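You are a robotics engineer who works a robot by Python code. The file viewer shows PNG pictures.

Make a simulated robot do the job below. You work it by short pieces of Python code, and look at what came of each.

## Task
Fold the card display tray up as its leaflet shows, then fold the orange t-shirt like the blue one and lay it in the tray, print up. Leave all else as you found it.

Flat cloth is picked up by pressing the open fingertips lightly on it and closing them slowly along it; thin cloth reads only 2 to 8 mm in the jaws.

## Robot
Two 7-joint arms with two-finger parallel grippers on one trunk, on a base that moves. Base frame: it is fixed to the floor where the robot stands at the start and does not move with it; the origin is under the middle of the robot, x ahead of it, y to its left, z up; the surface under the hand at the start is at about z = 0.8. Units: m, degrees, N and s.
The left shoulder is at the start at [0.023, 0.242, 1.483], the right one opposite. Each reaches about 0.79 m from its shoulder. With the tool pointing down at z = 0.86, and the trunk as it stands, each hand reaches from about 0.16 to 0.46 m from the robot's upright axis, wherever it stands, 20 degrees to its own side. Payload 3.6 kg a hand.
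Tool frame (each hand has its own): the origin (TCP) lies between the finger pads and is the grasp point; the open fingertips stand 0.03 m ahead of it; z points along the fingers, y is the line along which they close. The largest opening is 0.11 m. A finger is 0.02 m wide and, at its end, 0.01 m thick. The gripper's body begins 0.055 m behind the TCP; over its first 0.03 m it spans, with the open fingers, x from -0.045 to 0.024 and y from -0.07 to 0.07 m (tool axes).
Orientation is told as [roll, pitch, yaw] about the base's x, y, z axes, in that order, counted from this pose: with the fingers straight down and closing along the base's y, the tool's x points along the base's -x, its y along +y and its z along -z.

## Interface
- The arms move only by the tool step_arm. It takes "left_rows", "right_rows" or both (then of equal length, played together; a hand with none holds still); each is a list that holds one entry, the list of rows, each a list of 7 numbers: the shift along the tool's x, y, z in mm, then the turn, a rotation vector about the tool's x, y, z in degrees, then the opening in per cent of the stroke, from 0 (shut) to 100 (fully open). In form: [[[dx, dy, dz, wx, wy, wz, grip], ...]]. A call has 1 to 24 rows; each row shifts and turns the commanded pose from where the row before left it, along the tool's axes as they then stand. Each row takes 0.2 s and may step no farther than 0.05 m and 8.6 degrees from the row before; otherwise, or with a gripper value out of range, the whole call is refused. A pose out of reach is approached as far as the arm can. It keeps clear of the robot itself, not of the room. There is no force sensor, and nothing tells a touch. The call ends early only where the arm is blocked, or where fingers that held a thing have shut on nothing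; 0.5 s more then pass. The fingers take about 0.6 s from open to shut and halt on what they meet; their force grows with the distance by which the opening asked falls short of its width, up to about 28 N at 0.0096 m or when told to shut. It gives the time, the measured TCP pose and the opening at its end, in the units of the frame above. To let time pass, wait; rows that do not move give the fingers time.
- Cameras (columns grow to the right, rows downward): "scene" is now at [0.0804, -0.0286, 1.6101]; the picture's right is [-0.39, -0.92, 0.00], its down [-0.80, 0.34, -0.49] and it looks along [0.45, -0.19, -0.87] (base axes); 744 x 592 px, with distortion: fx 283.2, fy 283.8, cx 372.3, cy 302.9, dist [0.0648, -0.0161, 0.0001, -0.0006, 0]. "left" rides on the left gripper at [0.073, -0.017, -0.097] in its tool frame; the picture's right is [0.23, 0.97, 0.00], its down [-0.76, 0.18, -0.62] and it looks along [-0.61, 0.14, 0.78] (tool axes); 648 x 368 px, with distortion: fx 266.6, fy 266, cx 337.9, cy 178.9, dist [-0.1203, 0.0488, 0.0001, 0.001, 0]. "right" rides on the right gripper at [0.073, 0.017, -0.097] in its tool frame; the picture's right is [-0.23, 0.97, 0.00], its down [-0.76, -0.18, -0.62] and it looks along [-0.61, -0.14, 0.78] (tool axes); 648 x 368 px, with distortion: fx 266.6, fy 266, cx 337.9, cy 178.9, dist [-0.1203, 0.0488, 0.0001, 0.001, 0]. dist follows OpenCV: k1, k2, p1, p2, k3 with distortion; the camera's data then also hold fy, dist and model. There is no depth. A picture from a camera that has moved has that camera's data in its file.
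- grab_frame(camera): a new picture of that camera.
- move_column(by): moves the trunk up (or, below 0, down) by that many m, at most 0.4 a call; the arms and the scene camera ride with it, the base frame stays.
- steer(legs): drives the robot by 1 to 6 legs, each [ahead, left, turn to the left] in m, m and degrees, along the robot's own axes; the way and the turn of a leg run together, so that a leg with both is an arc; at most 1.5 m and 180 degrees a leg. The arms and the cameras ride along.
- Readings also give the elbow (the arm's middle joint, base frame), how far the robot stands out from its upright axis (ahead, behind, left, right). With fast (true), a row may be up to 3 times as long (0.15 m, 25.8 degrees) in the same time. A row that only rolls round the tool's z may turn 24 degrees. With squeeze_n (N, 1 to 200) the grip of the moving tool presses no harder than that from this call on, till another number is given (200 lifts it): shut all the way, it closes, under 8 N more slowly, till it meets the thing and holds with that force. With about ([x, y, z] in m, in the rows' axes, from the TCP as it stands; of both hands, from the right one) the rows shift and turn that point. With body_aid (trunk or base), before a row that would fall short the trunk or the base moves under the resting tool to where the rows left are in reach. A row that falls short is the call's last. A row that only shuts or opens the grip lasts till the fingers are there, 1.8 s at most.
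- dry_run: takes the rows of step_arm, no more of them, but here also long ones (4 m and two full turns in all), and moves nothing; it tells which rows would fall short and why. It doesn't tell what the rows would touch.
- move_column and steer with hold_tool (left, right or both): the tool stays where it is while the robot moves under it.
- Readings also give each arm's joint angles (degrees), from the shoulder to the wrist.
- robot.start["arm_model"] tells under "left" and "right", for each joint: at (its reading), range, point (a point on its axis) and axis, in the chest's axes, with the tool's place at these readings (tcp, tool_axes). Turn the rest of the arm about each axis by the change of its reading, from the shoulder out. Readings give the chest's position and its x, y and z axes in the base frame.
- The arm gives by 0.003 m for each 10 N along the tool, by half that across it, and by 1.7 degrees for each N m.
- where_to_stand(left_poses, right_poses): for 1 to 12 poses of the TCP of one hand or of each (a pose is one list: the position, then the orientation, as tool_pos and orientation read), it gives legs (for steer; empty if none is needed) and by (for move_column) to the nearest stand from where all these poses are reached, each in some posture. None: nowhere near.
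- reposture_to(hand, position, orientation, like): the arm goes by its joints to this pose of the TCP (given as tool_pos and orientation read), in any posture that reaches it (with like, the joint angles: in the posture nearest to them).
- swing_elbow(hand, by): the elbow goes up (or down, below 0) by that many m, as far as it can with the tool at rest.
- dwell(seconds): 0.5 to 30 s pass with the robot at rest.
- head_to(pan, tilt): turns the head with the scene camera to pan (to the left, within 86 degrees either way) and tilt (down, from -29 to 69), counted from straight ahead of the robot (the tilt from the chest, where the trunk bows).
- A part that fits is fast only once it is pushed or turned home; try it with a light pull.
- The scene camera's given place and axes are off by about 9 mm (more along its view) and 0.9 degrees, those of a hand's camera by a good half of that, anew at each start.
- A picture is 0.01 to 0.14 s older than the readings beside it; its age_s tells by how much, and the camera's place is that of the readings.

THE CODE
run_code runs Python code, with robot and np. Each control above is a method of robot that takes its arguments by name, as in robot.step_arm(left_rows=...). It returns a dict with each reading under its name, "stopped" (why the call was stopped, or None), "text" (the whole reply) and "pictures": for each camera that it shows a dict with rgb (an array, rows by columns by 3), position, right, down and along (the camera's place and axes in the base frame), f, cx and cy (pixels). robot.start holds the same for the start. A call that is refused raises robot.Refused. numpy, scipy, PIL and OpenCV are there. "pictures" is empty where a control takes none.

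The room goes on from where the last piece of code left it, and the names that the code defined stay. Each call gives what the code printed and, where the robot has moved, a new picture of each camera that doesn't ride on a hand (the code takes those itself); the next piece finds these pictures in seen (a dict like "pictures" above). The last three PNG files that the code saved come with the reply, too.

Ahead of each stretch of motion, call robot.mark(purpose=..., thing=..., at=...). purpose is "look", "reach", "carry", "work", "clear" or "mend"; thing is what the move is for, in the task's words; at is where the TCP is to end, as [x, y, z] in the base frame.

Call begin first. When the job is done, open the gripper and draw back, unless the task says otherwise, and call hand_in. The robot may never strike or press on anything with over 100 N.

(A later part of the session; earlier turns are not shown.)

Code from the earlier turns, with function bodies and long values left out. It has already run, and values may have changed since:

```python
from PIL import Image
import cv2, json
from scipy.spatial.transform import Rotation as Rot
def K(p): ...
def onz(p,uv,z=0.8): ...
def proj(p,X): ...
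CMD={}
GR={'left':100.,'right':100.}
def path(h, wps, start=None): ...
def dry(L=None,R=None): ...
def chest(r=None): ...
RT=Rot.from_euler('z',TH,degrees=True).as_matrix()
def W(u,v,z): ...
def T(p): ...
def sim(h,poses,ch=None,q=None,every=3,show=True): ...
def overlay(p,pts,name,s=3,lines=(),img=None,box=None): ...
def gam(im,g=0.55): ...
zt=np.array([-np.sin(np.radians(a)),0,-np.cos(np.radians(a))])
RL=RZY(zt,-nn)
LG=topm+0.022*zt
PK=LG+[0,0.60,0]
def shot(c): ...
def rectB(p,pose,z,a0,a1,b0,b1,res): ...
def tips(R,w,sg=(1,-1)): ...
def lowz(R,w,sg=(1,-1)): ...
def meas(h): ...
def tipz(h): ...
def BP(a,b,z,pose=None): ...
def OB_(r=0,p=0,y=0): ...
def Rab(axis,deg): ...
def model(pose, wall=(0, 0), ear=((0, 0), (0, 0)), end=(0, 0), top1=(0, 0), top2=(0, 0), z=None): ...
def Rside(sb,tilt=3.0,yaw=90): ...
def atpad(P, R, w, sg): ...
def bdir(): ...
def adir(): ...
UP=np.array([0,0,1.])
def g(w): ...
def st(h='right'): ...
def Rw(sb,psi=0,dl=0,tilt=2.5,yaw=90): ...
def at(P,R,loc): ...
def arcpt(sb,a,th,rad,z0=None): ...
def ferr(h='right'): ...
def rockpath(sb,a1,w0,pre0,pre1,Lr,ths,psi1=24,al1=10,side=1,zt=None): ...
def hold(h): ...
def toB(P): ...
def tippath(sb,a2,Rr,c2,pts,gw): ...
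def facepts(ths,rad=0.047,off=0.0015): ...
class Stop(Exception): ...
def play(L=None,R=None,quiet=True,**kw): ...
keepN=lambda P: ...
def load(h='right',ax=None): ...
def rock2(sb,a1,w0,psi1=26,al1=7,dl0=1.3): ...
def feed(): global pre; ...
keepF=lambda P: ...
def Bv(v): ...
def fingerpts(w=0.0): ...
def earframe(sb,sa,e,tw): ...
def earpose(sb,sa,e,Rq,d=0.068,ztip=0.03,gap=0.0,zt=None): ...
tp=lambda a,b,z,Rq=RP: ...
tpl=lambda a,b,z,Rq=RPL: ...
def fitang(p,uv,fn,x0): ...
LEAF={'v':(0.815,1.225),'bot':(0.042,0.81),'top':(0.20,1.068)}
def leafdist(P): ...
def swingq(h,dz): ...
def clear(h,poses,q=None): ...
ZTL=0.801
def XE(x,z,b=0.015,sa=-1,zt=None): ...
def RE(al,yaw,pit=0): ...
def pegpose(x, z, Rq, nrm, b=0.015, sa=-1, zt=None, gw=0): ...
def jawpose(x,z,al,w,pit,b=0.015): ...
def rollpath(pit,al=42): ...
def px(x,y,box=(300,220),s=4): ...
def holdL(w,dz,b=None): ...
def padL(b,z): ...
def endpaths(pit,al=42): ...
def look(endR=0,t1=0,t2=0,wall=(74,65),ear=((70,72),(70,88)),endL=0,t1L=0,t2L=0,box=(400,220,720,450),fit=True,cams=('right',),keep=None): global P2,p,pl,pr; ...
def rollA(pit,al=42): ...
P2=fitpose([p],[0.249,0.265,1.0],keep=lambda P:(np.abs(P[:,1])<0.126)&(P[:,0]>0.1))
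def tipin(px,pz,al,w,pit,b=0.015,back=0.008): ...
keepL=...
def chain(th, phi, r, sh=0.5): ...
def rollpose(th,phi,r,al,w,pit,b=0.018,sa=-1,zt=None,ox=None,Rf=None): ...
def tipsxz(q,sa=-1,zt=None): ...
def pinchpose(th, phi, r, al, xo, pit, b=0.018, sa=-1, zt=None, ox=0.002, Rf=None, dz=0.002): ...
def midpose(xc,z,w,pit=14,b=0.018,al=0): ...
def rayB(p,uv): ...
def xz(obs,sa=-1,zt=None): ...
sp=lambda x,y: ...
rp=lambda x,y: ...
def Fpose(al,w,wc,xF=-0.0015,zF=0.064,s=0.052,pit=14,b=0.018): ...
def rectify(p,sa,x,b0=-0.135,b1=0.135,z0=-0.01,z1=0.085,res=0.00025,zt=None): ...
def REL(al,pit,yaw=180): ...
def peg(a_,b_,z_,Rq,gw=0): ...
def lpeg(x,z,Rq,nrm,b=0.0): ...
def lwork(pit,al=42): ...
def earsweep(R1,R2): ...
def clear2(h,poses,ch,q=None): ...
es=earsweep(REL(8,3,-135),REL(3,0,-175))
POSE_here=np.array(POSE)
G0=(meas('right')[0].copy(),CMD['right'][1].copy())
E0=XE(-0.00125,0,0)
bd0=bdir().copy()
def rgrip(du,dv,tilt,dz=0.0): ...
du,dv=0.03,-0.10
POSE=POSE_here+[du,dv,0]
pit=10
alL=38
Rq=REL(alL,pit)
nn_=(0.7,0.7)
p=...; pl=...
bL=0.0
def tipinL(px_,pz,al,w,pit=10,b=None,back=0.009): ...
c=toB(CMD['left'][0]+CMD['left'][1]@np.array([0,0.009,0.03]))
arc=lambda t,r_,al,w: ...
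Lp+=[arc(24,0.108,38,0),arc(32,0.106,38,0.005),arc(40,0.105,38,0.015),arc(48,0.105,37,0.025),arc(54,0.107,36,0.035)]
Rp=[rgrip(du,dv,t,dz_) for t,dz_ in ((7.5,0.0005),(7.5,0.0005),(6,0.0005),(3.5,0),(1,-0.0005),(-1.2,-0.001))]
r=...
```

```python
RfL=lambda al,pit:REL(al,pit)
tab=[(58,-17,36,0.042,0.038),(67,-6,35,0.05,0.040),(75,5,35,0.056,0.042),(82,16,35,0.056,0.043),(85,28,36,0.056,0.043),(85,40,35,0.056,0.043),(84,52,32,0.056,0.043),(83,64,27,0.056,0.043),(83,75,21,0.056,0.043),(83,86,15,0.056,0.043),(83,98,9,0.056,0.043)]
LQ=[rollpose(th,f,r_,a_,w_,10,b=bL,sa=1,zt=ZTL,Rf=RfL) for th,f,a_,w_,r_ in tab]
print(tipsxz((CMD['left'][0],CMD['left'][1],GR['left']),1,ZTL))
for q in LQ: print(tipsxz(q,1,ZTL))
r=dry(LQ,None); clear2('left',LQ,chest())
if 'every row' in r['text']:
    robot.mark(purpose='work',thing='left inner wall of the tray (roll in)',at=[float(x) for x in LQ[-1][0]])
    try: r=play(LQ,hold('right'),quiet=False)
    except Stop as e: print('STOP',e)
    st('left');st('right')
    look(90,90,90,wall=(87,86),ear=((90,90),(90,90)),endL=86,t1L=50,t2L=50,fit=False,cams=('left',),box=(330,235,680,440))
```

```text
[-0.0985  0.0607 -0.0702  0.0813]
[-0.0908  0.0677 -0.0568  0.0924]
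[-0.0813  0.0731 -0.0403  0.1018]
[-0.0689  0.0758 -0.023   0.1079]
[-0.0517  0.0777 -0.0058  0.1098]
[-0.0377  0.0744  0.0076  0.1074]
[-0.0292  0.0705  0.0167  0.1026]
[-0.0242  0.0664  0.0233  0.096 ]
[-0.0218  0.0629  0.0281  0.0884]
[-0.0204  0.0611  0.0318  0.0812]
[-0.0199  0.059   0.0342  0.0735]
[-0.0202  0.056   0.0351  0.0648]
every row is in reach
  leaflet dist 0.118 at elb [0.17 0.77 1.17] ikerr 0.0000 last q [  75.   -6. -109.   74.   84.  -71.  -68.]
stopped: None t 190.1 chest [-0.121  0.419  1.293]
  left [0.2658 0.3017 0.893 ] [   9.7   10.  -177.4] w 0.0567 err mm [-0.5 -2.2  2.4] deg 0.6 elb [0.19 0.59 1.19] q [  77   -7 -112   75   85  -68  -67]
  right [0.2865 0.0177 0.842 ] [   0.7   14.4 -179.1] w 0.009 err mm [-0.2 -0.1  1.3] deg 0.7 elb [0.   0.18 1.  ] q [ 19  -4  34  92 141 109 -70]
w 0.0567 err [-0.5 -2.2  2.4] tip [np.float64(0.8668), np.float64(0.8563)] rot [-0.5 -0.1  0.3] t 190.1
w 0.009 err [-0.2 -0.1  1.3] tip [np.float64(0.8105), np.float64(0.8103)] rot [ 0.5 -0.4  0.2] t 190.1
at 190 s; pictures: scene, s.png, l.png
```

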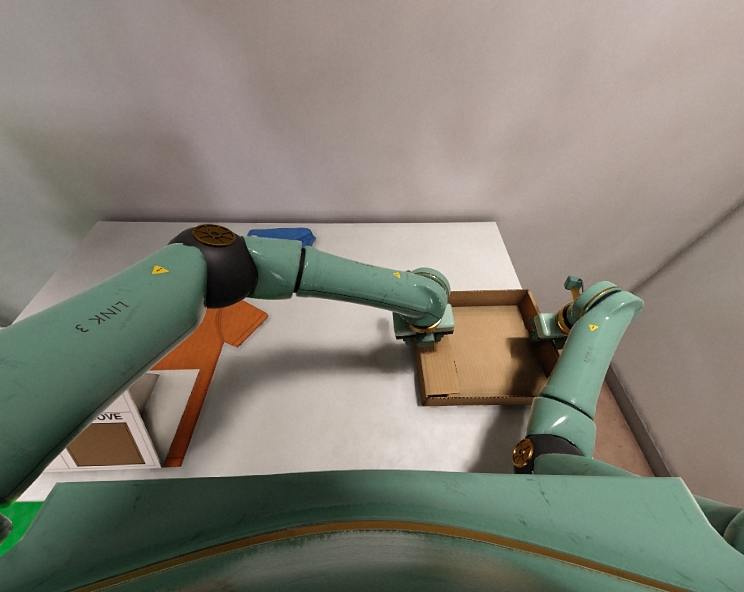

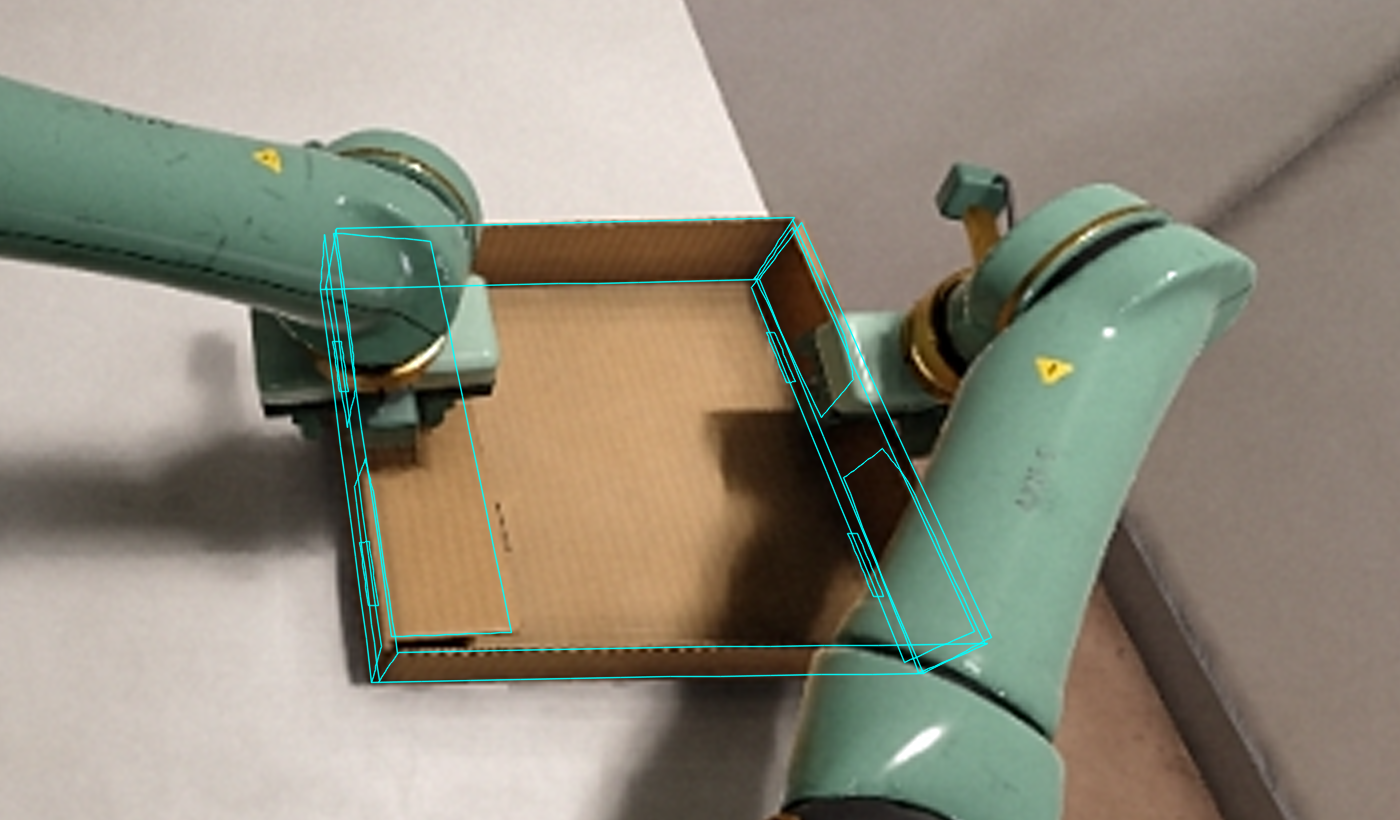

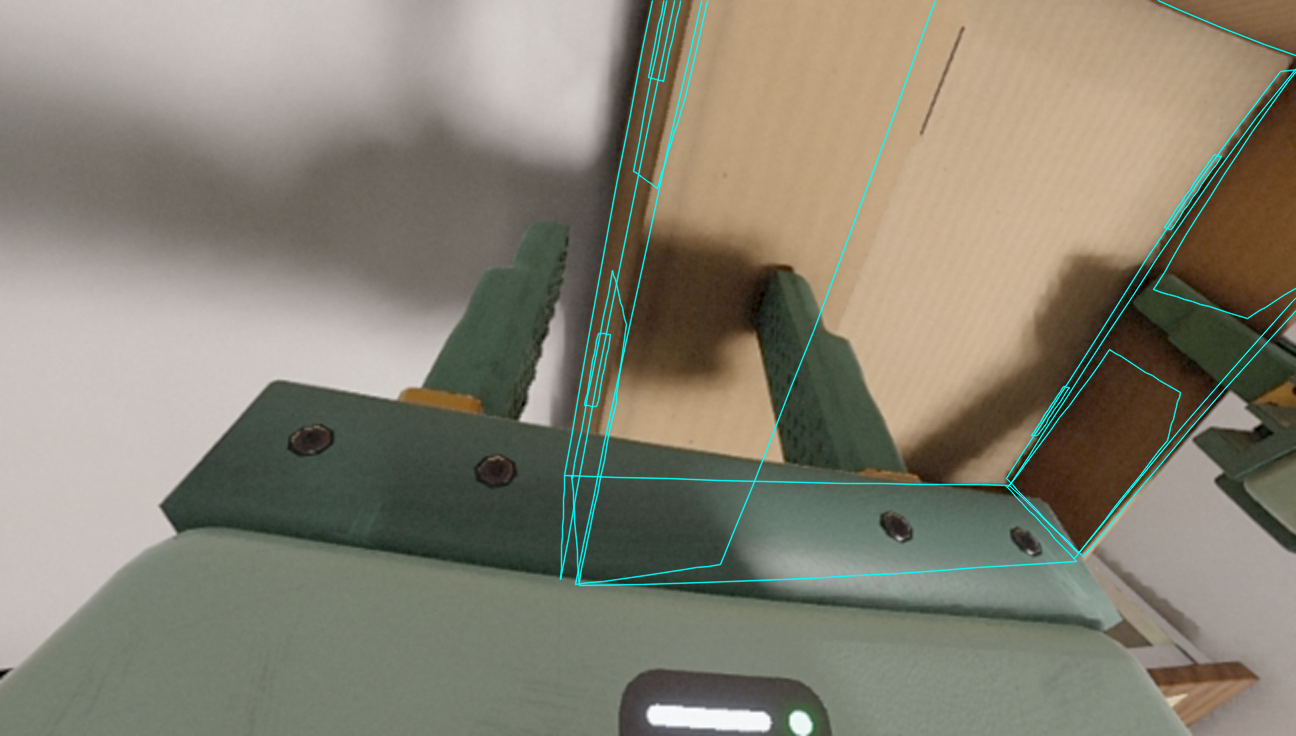

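```python
def lowpose(x,z,al,xF,pit=10):
    Rq=REL(al,pit); w=(x-xF)*np.cos(np.radians(al))+(z-0.064)*np.sin(np.radians(al))
    return (at(XE(x,z,bL,1,ZTL),Rq,[0,w/2,0.03]),Rq,g(w))
LQ=[lowpose(*a_) for a_ in ((0.0365,0.0585,5,-0.016),(0.0355,0.052,2,-0.012),(0.034,0.045,0,-0.009),(0.0325,0.037,-2,-0.007),(0.032,0.028,-4.5,-0.006),(0.032,0.018,-7,-0.005),(0.0315,0.0085,-9,-0.004))]
for q in LQ: print(tipsxz(q,1,ZTL),round(q[2]*0.0011,4))
r=dry(LQ,None)
if 'every row' in r['text']:
    try: r=play(LQ,hold('right'),quiet=False)
    except Stop as e: print('STOP',e)
    st('left');st('right'); print(tipsxz((meas('left')[0],meas('left')[1],g(meas('left')[2])),1,ZTL))
    look(90,90,90,wall=(87,86),ear=((90,90),(90,90)),endL=89,t1L=80,t2L=78,fit=False,cams=('left',),box=(330,235,680,440))
    overlay(pl,[],'l2.png',4,img=gam(pl['rgb']),box=(220,0,460,280))
```

```text
[-0.0151  0.054   0.0365  0.0585] 0.0518
[-0.0115  0.0504  0.0355  0.052 ] 0.0471
[-0.009  0.045  0.034  0.045] 0.043
[-0.0079  0.0384  0.0325  0.037 ] 0.0404
[-0.0086  0.0312  0.032   0.028 ] 0.0407
[-0.01    0.0232  0.032   0.018 ] 0.0423
[-0.0117  0.0153  0.0315  0.0085] 0.0437
every row is in reach
stopped: None t 192.0 chest [-0.121  0.419  1.293]
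  left [0.2656 0.2897 0.8448] [ -8.8   9.8 179.3] w 0.0432 err mm [-0.8 -2.5  2.7] deg 0.4 elb [0.13 0.51 1.14] q [ 60 -23 -99  42  80 -92 -77]
  right [0.2866 0.0182 0.8424] [   0.7   14.3 -179.2] w 0.009 err mm [-0.1  0.4  1.7] deg 0.6 elb [0.   0.18 1.  ] q [ 19  -4  34  92 141 109 -70]
w 0.0432 err [-0.8 -2.5  2.7] tip [np.float64(0.8096), np.float64(0.8171)] rot [-0.3  0.1  0.2] t 192.0
w 0.009 err [-0.1  0.4  1.7] tip [np.float64(0.8109), np.float64(0.8107)] rot [ 0.5 -0.3  0.1] t 192.0
[-0.0088  0.0178  0.0339  0.0113]
at 192 s; pictures: scene, s.png, l.png, l2.png
```

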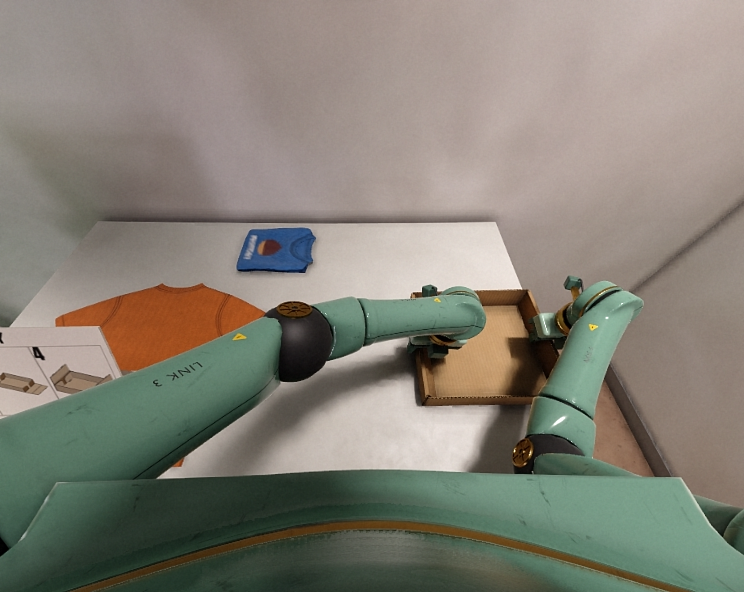

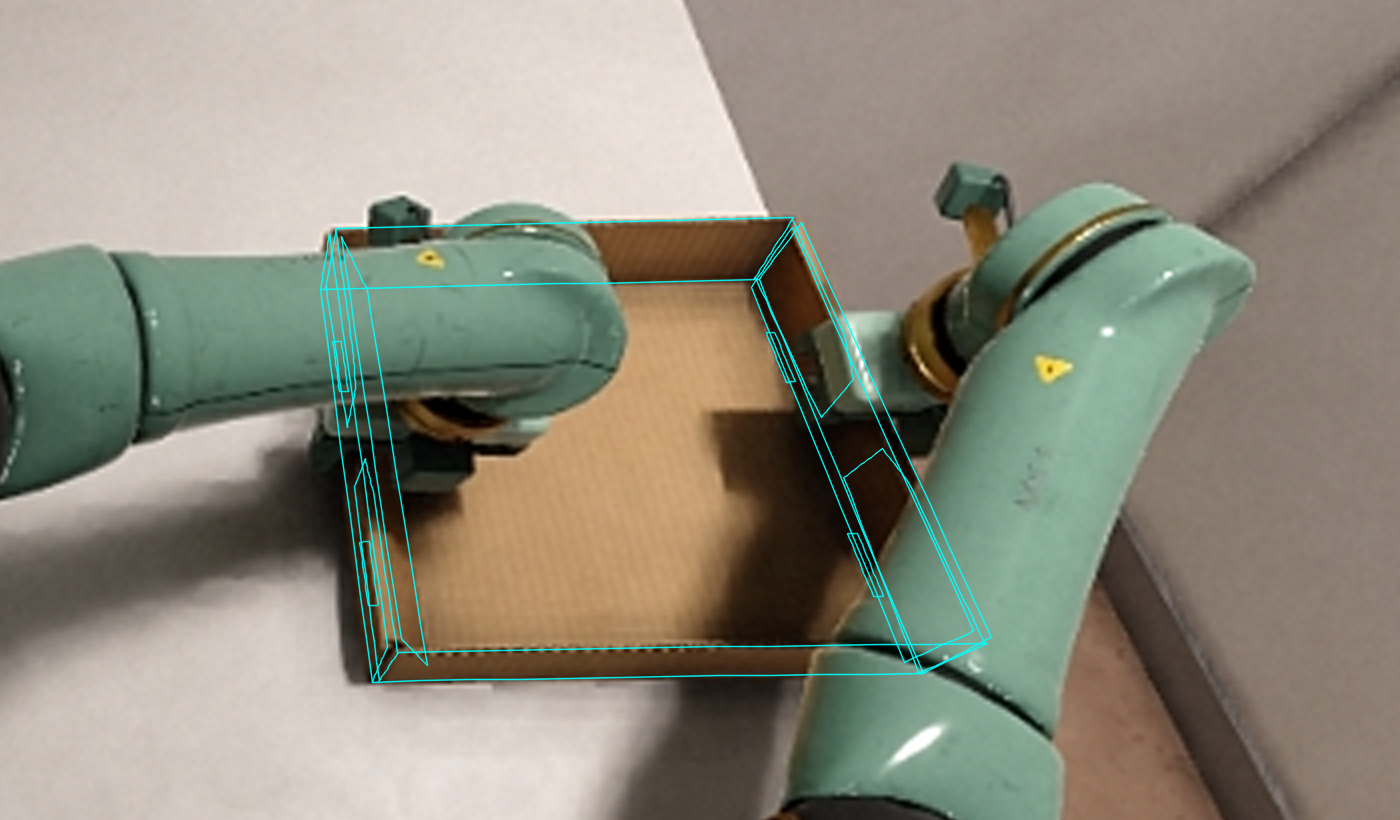

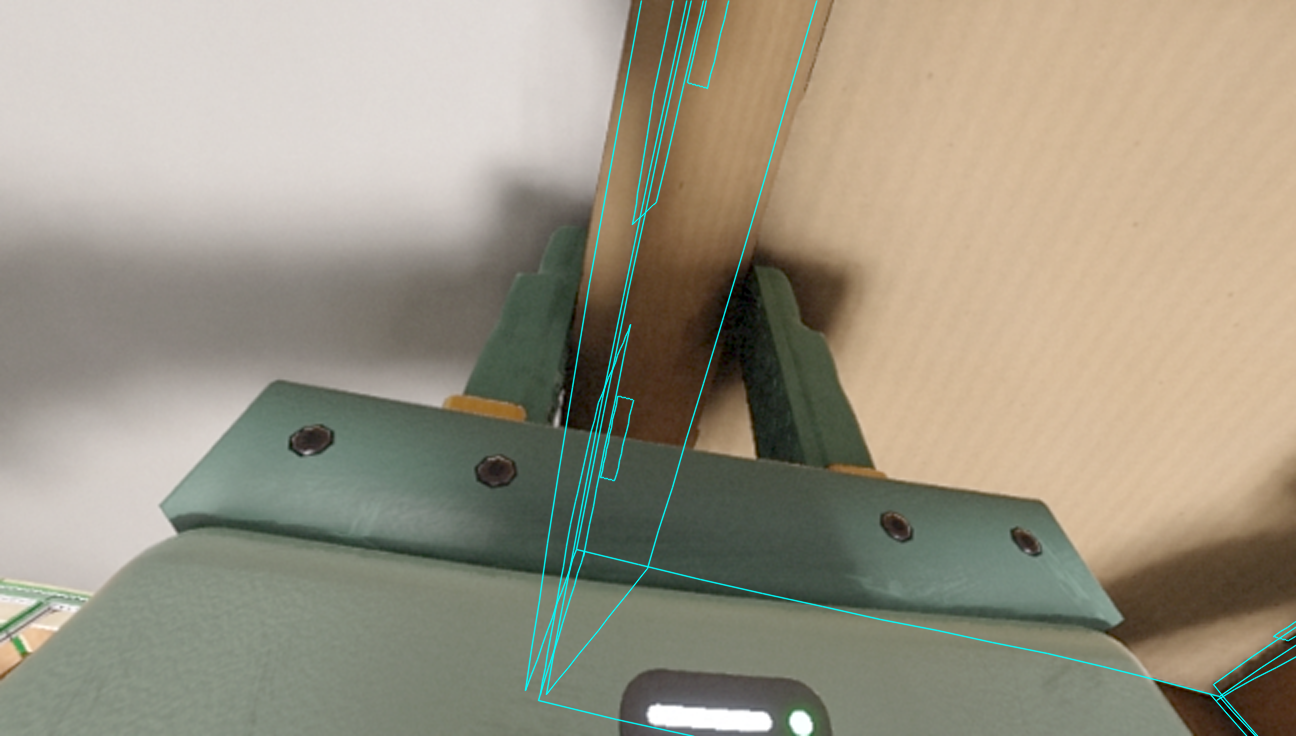

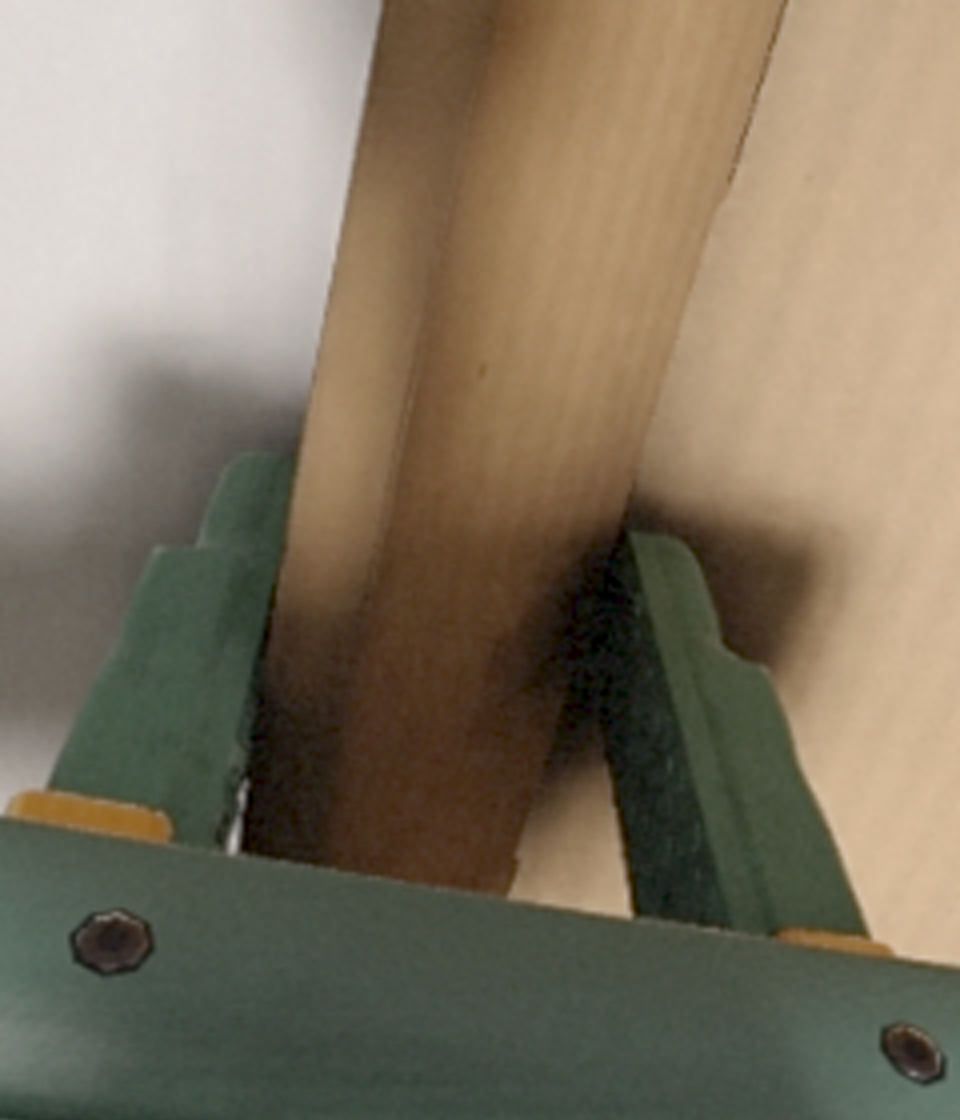

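```python
def FposeL(al,w,wc,xF=-0.002,zF=0.064,s=0.0503,pit=10):
    Rq=REL(al,pit); q=at(XE(xF,zF,bL,1,ZTL),Rq,[0,-w/2,0.03-s]); m=toB(q+Rq@np.array([0,0,0.03])); return (q+bdir()*(bL-m[1]),Rq,g(wc))
LQ=[FposeL(-9,0.039,0.036,zF=0.0635),FposeL(-9,0.034,0.026,zF=0.063),FposeL(-7.5,0.031,0.017,zF=0.063),FposeL(-5,0.025,0.008,zF=0.063),FposeL(-2.5,0.019,0,zF=0.063),FposeL(0,0.013,0,zF=0.063),FposeL(1.5,0.0105,0,zF=0.063),FposeL(1.5,0.0105,0,zF=0.063)]
for q in LQ: print(tipsxz(q,1,ZTL))
robot.mark(purpose='work',thing='left inner wall of the tray (press out against the ears)',at=[float(x) for x in LQ[-1][0]])
try: r=play(LQ,hold('right'),quiet=False)
except Stop as e: print('STOP',e)
st('left');st('right'); print(tipsxz((meas('left')[0],meas('left')[1],g(meas('left')[2])),1,ZTL))
look(90,90,90,wall=(87,86),ear=((90,90),(90,90)),endL=90,t1L=80,t2L=100,fit=False,cams=('left',),box=(330,235,680,440))
pl_a=pl; overlay(pl,[],'l2.png',4,img=gam(pl['rgb']),box=(220,0,460,280))
```

```text
[-0.0083  0.0143  0.0273  0.0087]
[-0.0058  0.0134  0.0199  0.0094]
[-0.0015  0.013   0.0153  0.0108]
[0.0022 0.0129 0.0101 0.0122]
[0.0053 0.0131 0.0053 0.0131]
[0.0045 0.0135 0.0045 0.0135]
[0.0045 0.0136 0.0045 0.0136]
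[0.0045 0.0136 0.0045 0.0136]
stopped: None t 194.2 chest [-0.12   0.419  1.293]
  left [0.2662 0.3027 0.8447] [   0.8    9.9 -179.3] w 0.0088 err mm [-0.2 -0.2  0.5] deg 0.7 elb [0.15 0.57 1.13] q [ 61 -12 -98  59  76 -85 -74]
  right [0.287  0.0178 0.8432] [   0.9   14.2 -179.2] w 0.009 err mm [ 0.3 -0.1  2.5] deg 0.4 elb [0.   0.18 1.  ] q [ 19  -4  34  92 141 109 -70]
w 0.0088 err [-0.2 -0.2  0.5] tip [np.float64(0.8135), np.float64(0.8133)] rot [ 0.7  0.1 -0.1] t 194.2
w 0.009 err [ 0.3 -0.1  2.5] tip [np.float64(0.8117), np.float64(0.8115)] rot [ 0.3 -0.2  0.1] t 194.2
[0.     0.0141 0.0088 0.0142]
at 194 s; pictures: scene, s.png, l.png, l2.png
```

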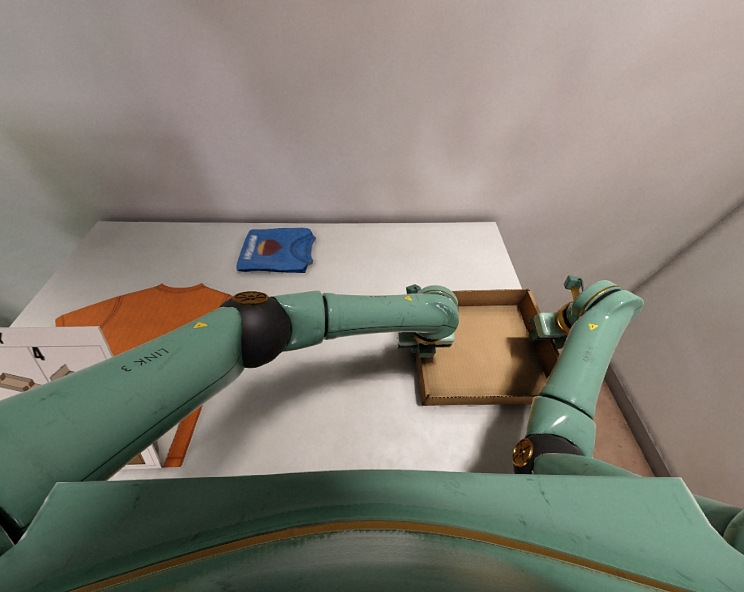

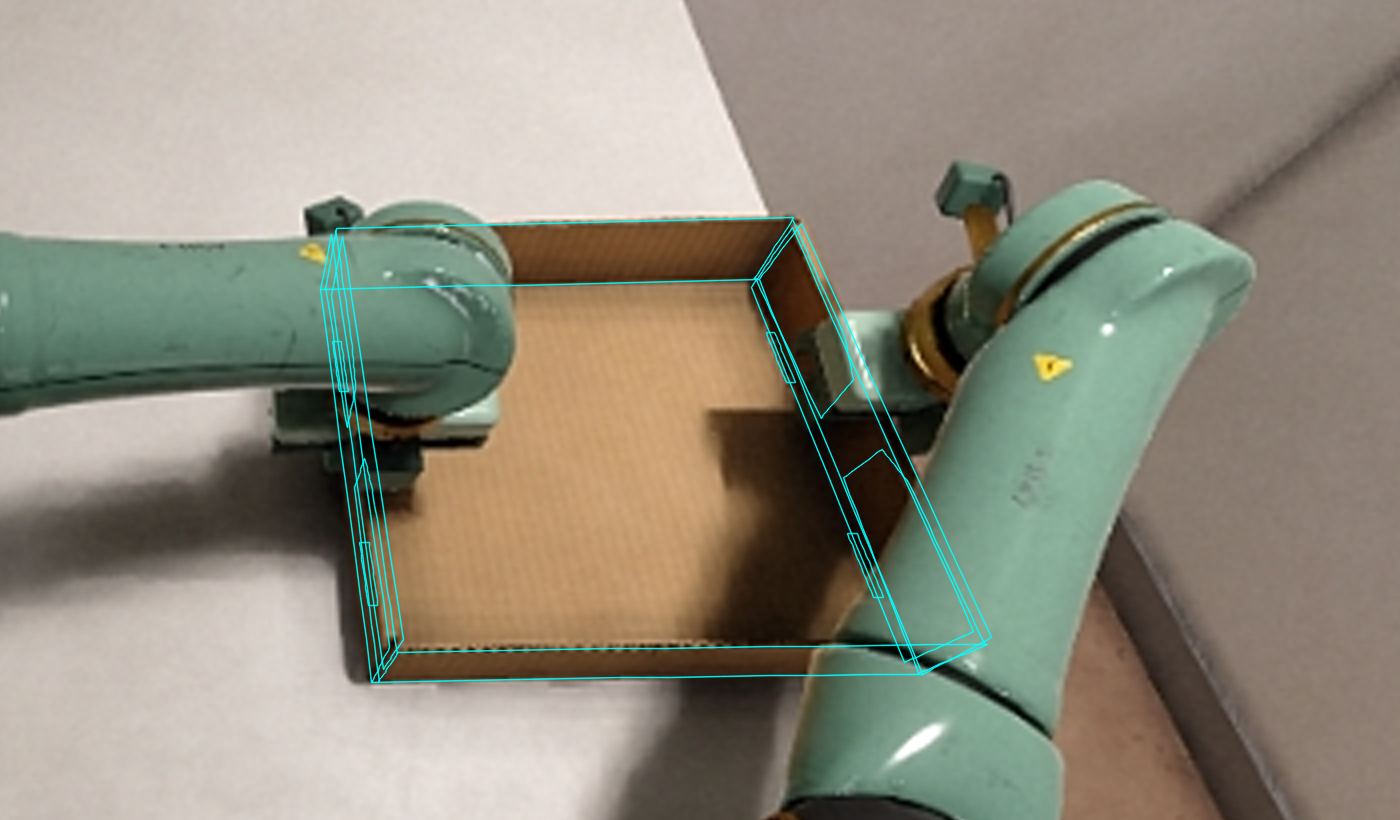

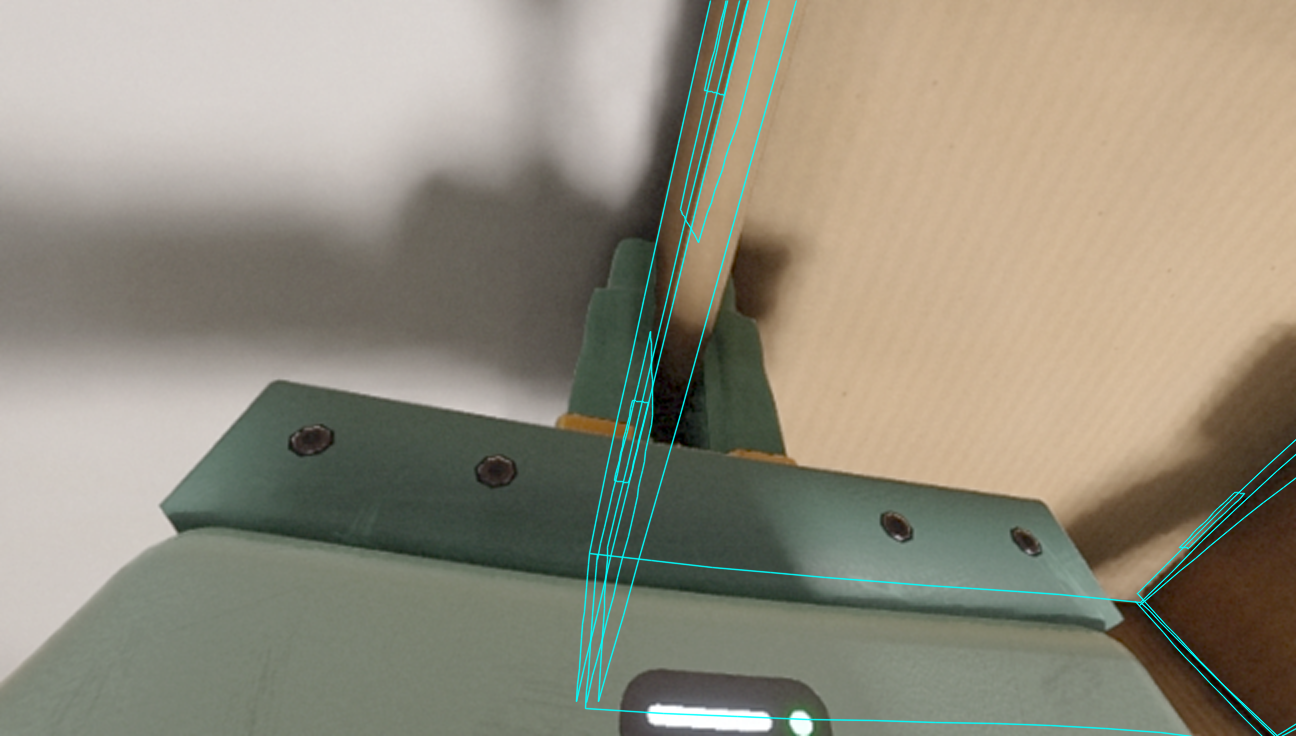

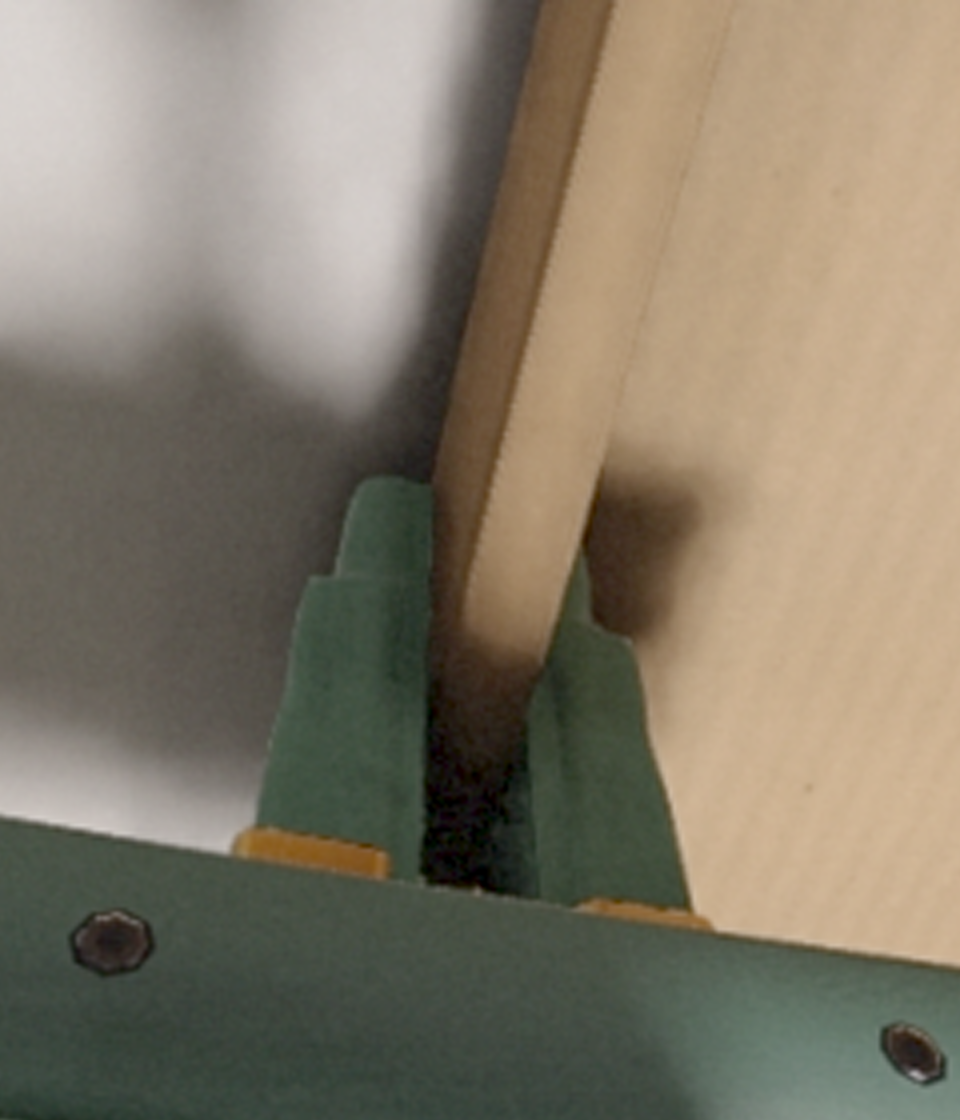

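```python
def topT(p,u0,u1,v0,v1,z=0.8,res=0.001,grid=0.05,name=None,gm=0.8):
    us=np.arange(u1,u0,-res); vs=np.arange(v1,v0,-res); V_,U_=np.meshgrid(vs,us)
    X=np.c_[U_.ravel(),V_.ravel(),np.zeros(U_.size)]@RT.T+W(0,0,z)
    uv=proj(p,X).astype(np.float32); im=np.ascontiguousarray(cv2.remap(gam(p['rgb'],gm),uv[:,0].reshape(U_.shape),uv[:,1].reshape(U_.shape),cv2.INTER_CUBIC))
    if grid:
        ov=im.copy()
        for x in np.arange(np.ceil(u0/grid)*grid,u1,grid):
            r_=int(round((u1-x)/res)); cv2.line(ov,(0,r_),(im.shape[1],r_),(0,255,255),1)
            for I in(im,ov): cv2.putText(I,'%.2f'%x,(2,r_-2),0,0.4,(255,0,0),1)
        for y in np.arange(np.ceil(v0/grid)*grid,v1,grid):
            c=int(round((v1-y)/res)); cv2.line(ov,(c,0),(c,im.shape[0]),(0,255,255),1)
            for I in(im,ov): cv2.putText(I,'%.2f'%y,(c+2,12),0,0.4,(255,0,0),1)
        im=cv2.addWeighted(im,0.75,ov,0.25,0)
    if name: Image.fromarray(im).save(name)
    return im
topT(p,-0.05,0.8,0.3,1.4,name='s.png',res=0.0008)
print('base rear',np.round(T(onz(p,[198,370],0.803)),3),'sleeve',np.round(T(onz(p,[268,315],0.802)),3))
print('RL',np.round(RT.T@RL,2),'LG',LG,'PK',PK,'zt',zt,LEAF)
```

```text
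base rear [[0.233 0.81  0.803]] sleeve [[0.38  0.683 0.802]]
RL [[-0.    0.85 -0.52]
 [ 1.   -0.    0.  ]
 [ 0.   -0.52 -0.85]] LG [0.18750503 0.42       1.04524192] PK [0.18750503 1.02       1.04524192] zt [-0.52249856  0.         -0.85264016] {'v': (0.815, 1.225), 'bot': (0.042, 0.81), 'top': (0.2, 1.068)}
at 194 s; pictures: s.png
```

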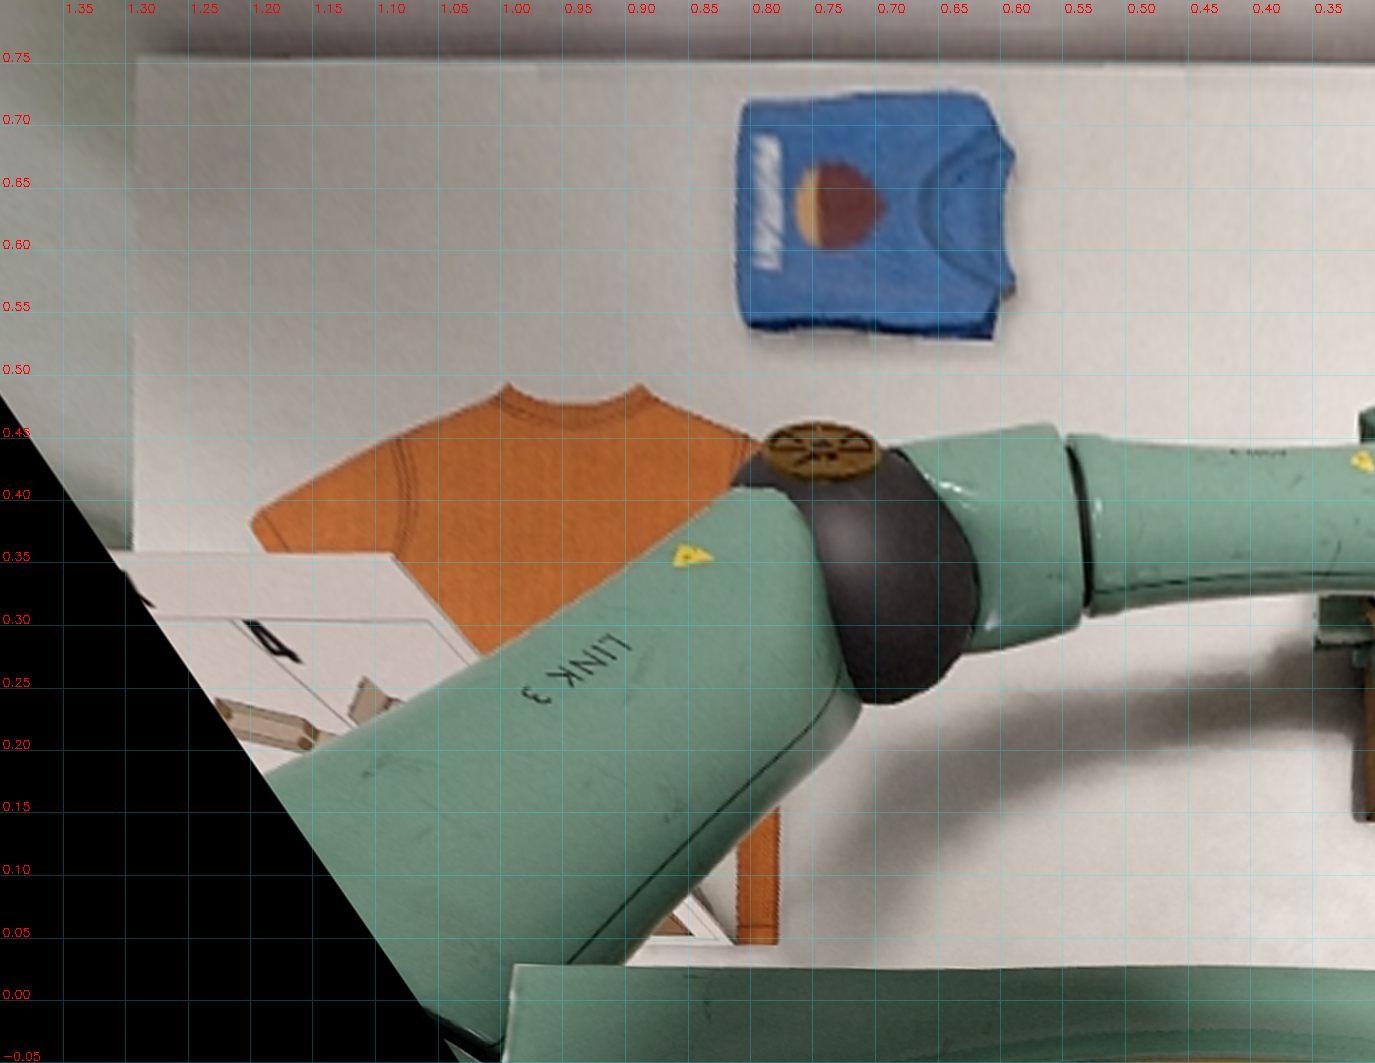

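```python
POSE_now=np.array(POSE); T1=np.array([0.379,0.503,0.0])
def midL(xc,z,w,al=0,pit=10,b=None):
    Rq=REL(al,pit); return (at(XE(xc,z,bL if b is None else b,1,ZTL),Rq,[0,0,0.03]),Rq,g(w))
def carry(t,lift):
    global POSE
    POSE=POSE_now+(T1-POSE_now)*t; o=midL(0.0043,0.0125+lift,0),midpose(0.0042,0.0135+lift,0); POSE=np.array(POSE_now); return o
ts=np.r_[0.02,0.08,np.linspace(0.18,0.9,8),0.97,1,1]; lf=np.r_[0.004,0.01,[0.012]*8,0.008,0.003,0]
CL,CR_=zip(*[carry(t,l) for t,l in zip(ts,lf)])
POSE=np.array(T1); upL=[midL(0.0043,0.075,0.03),midL(0.0043,0.06,0)]; upR=[midpose(0.0042,0.075,0.03),midpose(0.0042,0.06,0)]; POSE=np.array(POSE_now)
LL=list(CL)+upL; RR=list(CR_)+upR
dry(LL,RR); clear2('left',LL,chest()); sim('left',LL,every=4); sim('right',RR,every=4)
```

```text
every row is in reach
  leaflet dist 0.072 at elb [0.14 0.81 1.16] ikerr 0.0000 last q [  69.   38.  -91.   83.   85.  -76. -107.]
0 [0.269 0.309 0.847] q [ 61 -11 -98  60  77 -86 -74] err 0.0000 elb [0.15 0.57 1.13] wr [0.24 0.31 1.03]
4 [0.308 0.435 0.855] q [ 65  11 -97  78  78 -84 -79] err 0.0000 elb [0.17 0.69 1.14] wr [0.27 0.43 1.04]
8 [0.352 0.576 0.855] q [ 66  29 -94  81  79 -76 -97] err 0.0000 elb [0.15 0.79 1.15] wr [0.32 0.58 1.04]
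12 [0.374 0.646 0.843] q [  64   35  -92   75   81  -70 -111] err 0.0000 elb [0.14 0.81 1.16] wr [0.34 0.65 1.03]
14 [0.374 0.646 0.891] q [  69   38  -91   83   85  -76 -107] err 0.0000 elb [0.14 0.83 1.18] wr [0.34 0.65 1.08]
0 [0.288 0.024 0.846] q [ 19  -4  34  92 140 111 -71] err 0.0000 elb [0.   0.18 1.  ] wr [0.24 0.02 1.03]
4 [0.326 0.149 0.854] q [ 19 -12  18  92 133 108 -54] err 0.0000 elb [0.01 0.23 1.  ] wr [0.28 0.15 1.04]
8 [0.369 0.29  0.854] q [ 26 -15  -2  76 134 102 -27] err 0.0000 elb [0.04 0.26 1.02] wr [0.32 0.29 1.04]
12 [0.39  0.36  0.842] q [ 34 -16 -13  59 140  94 -10] err 0.0000 elb [0.07 0.27 1.05] wr [0.34 0.36 1.03]
14 [0.39  0.36  0.888] q [ 34 -14 -17  68 139 107 -14] err 0.0000 elb [0.07 0.26 1.05] wr [0.34 0.36 1.07]
at 194 s; pictures: scene
```

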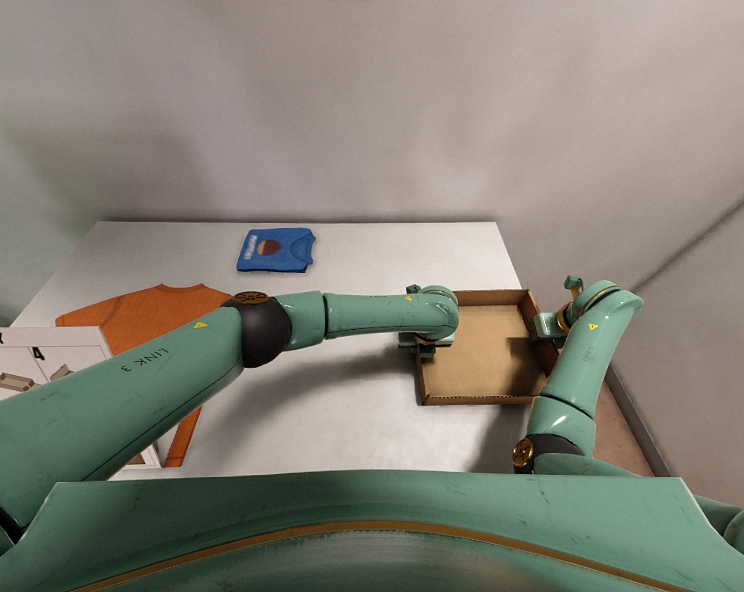

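```python
xc=0.0042
LQ=[midL(xc,0.0128,0.0062,al=0.5),midL(xc,0.0095,0.0062),midL(xc,0.006,0.0062,al=-0.5),midL(xc,0.006,0.0062,al=-0.5)]
robot.mark(purpose='work',thing='left inner wall of the tray (press down into its slots)',at=[float(x) for x in LQ[-1][0]])
try:
    r=play(LQ,hold('right')); st('left'); pl_b=shot('left')
    r=play([midL(xc+0.001,0.012,0.017),midL(xc+0.001,0.025,0.024),midL(xc+0.001,0.05,0.026)],hold('right'),quiet=False)
except Stop as e: print('STOP',e)
st('left');st('right')
look(90,90,90,wall=(87,86),ear=((90,90),(90,90)),endL=90,t1L=90,t2L=90,fit=False,cams=('left',),box=(330,235,680,440))
Image.fromarray(np.hstack([overlay(q,[],None,3,img=gam(q['rgb']),box=(270,0,440,280)) for q in (pl_a,pl_b,pl)])).save('l2.png')
```

```text
w 0.0096 err [-0.2 -0.2  5.3] tip [np.float64(0.8105), np.float64(0.8105)] rot [-0.3 -0.  -0. ] t 195.0
stopped: None t 196.4 chest [-0.12   0.419  1.293]
  left [0.266  0.3006 0.8809] [  -0.2   10.1 -179.5] w 0.0268 err mm [-0.4 -0.9  0.4] deg 0.2 elb [0.16 0.57 1.14] q [ 64 -11 -96  65  80 -92 -69]
  right [0.2864 0.0182 0.8425] [   0.8   14.2 -179.3] w 0.009 err mm [-0.4  0.4  1.8] deg 0.5 elb [0.   0.18 1.  ] q [ 19  -4  34  92 141 109 -70]
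w 0.0268 err [-0.4 -0.9  0.4] tip [np.float64(0.8495), np.float64(0.8497)] rot [ 0.2 -0.1 -0.1] t 196.4
w 0.009 err [-0.4  0.4  1.8] tip [np.float64(0.811), np.float64(0.8108)] rot [ 0.4 -0.2  0. ] t 196.4
at 196 s; pictures: scene, s.png, l.png, l2.png
```

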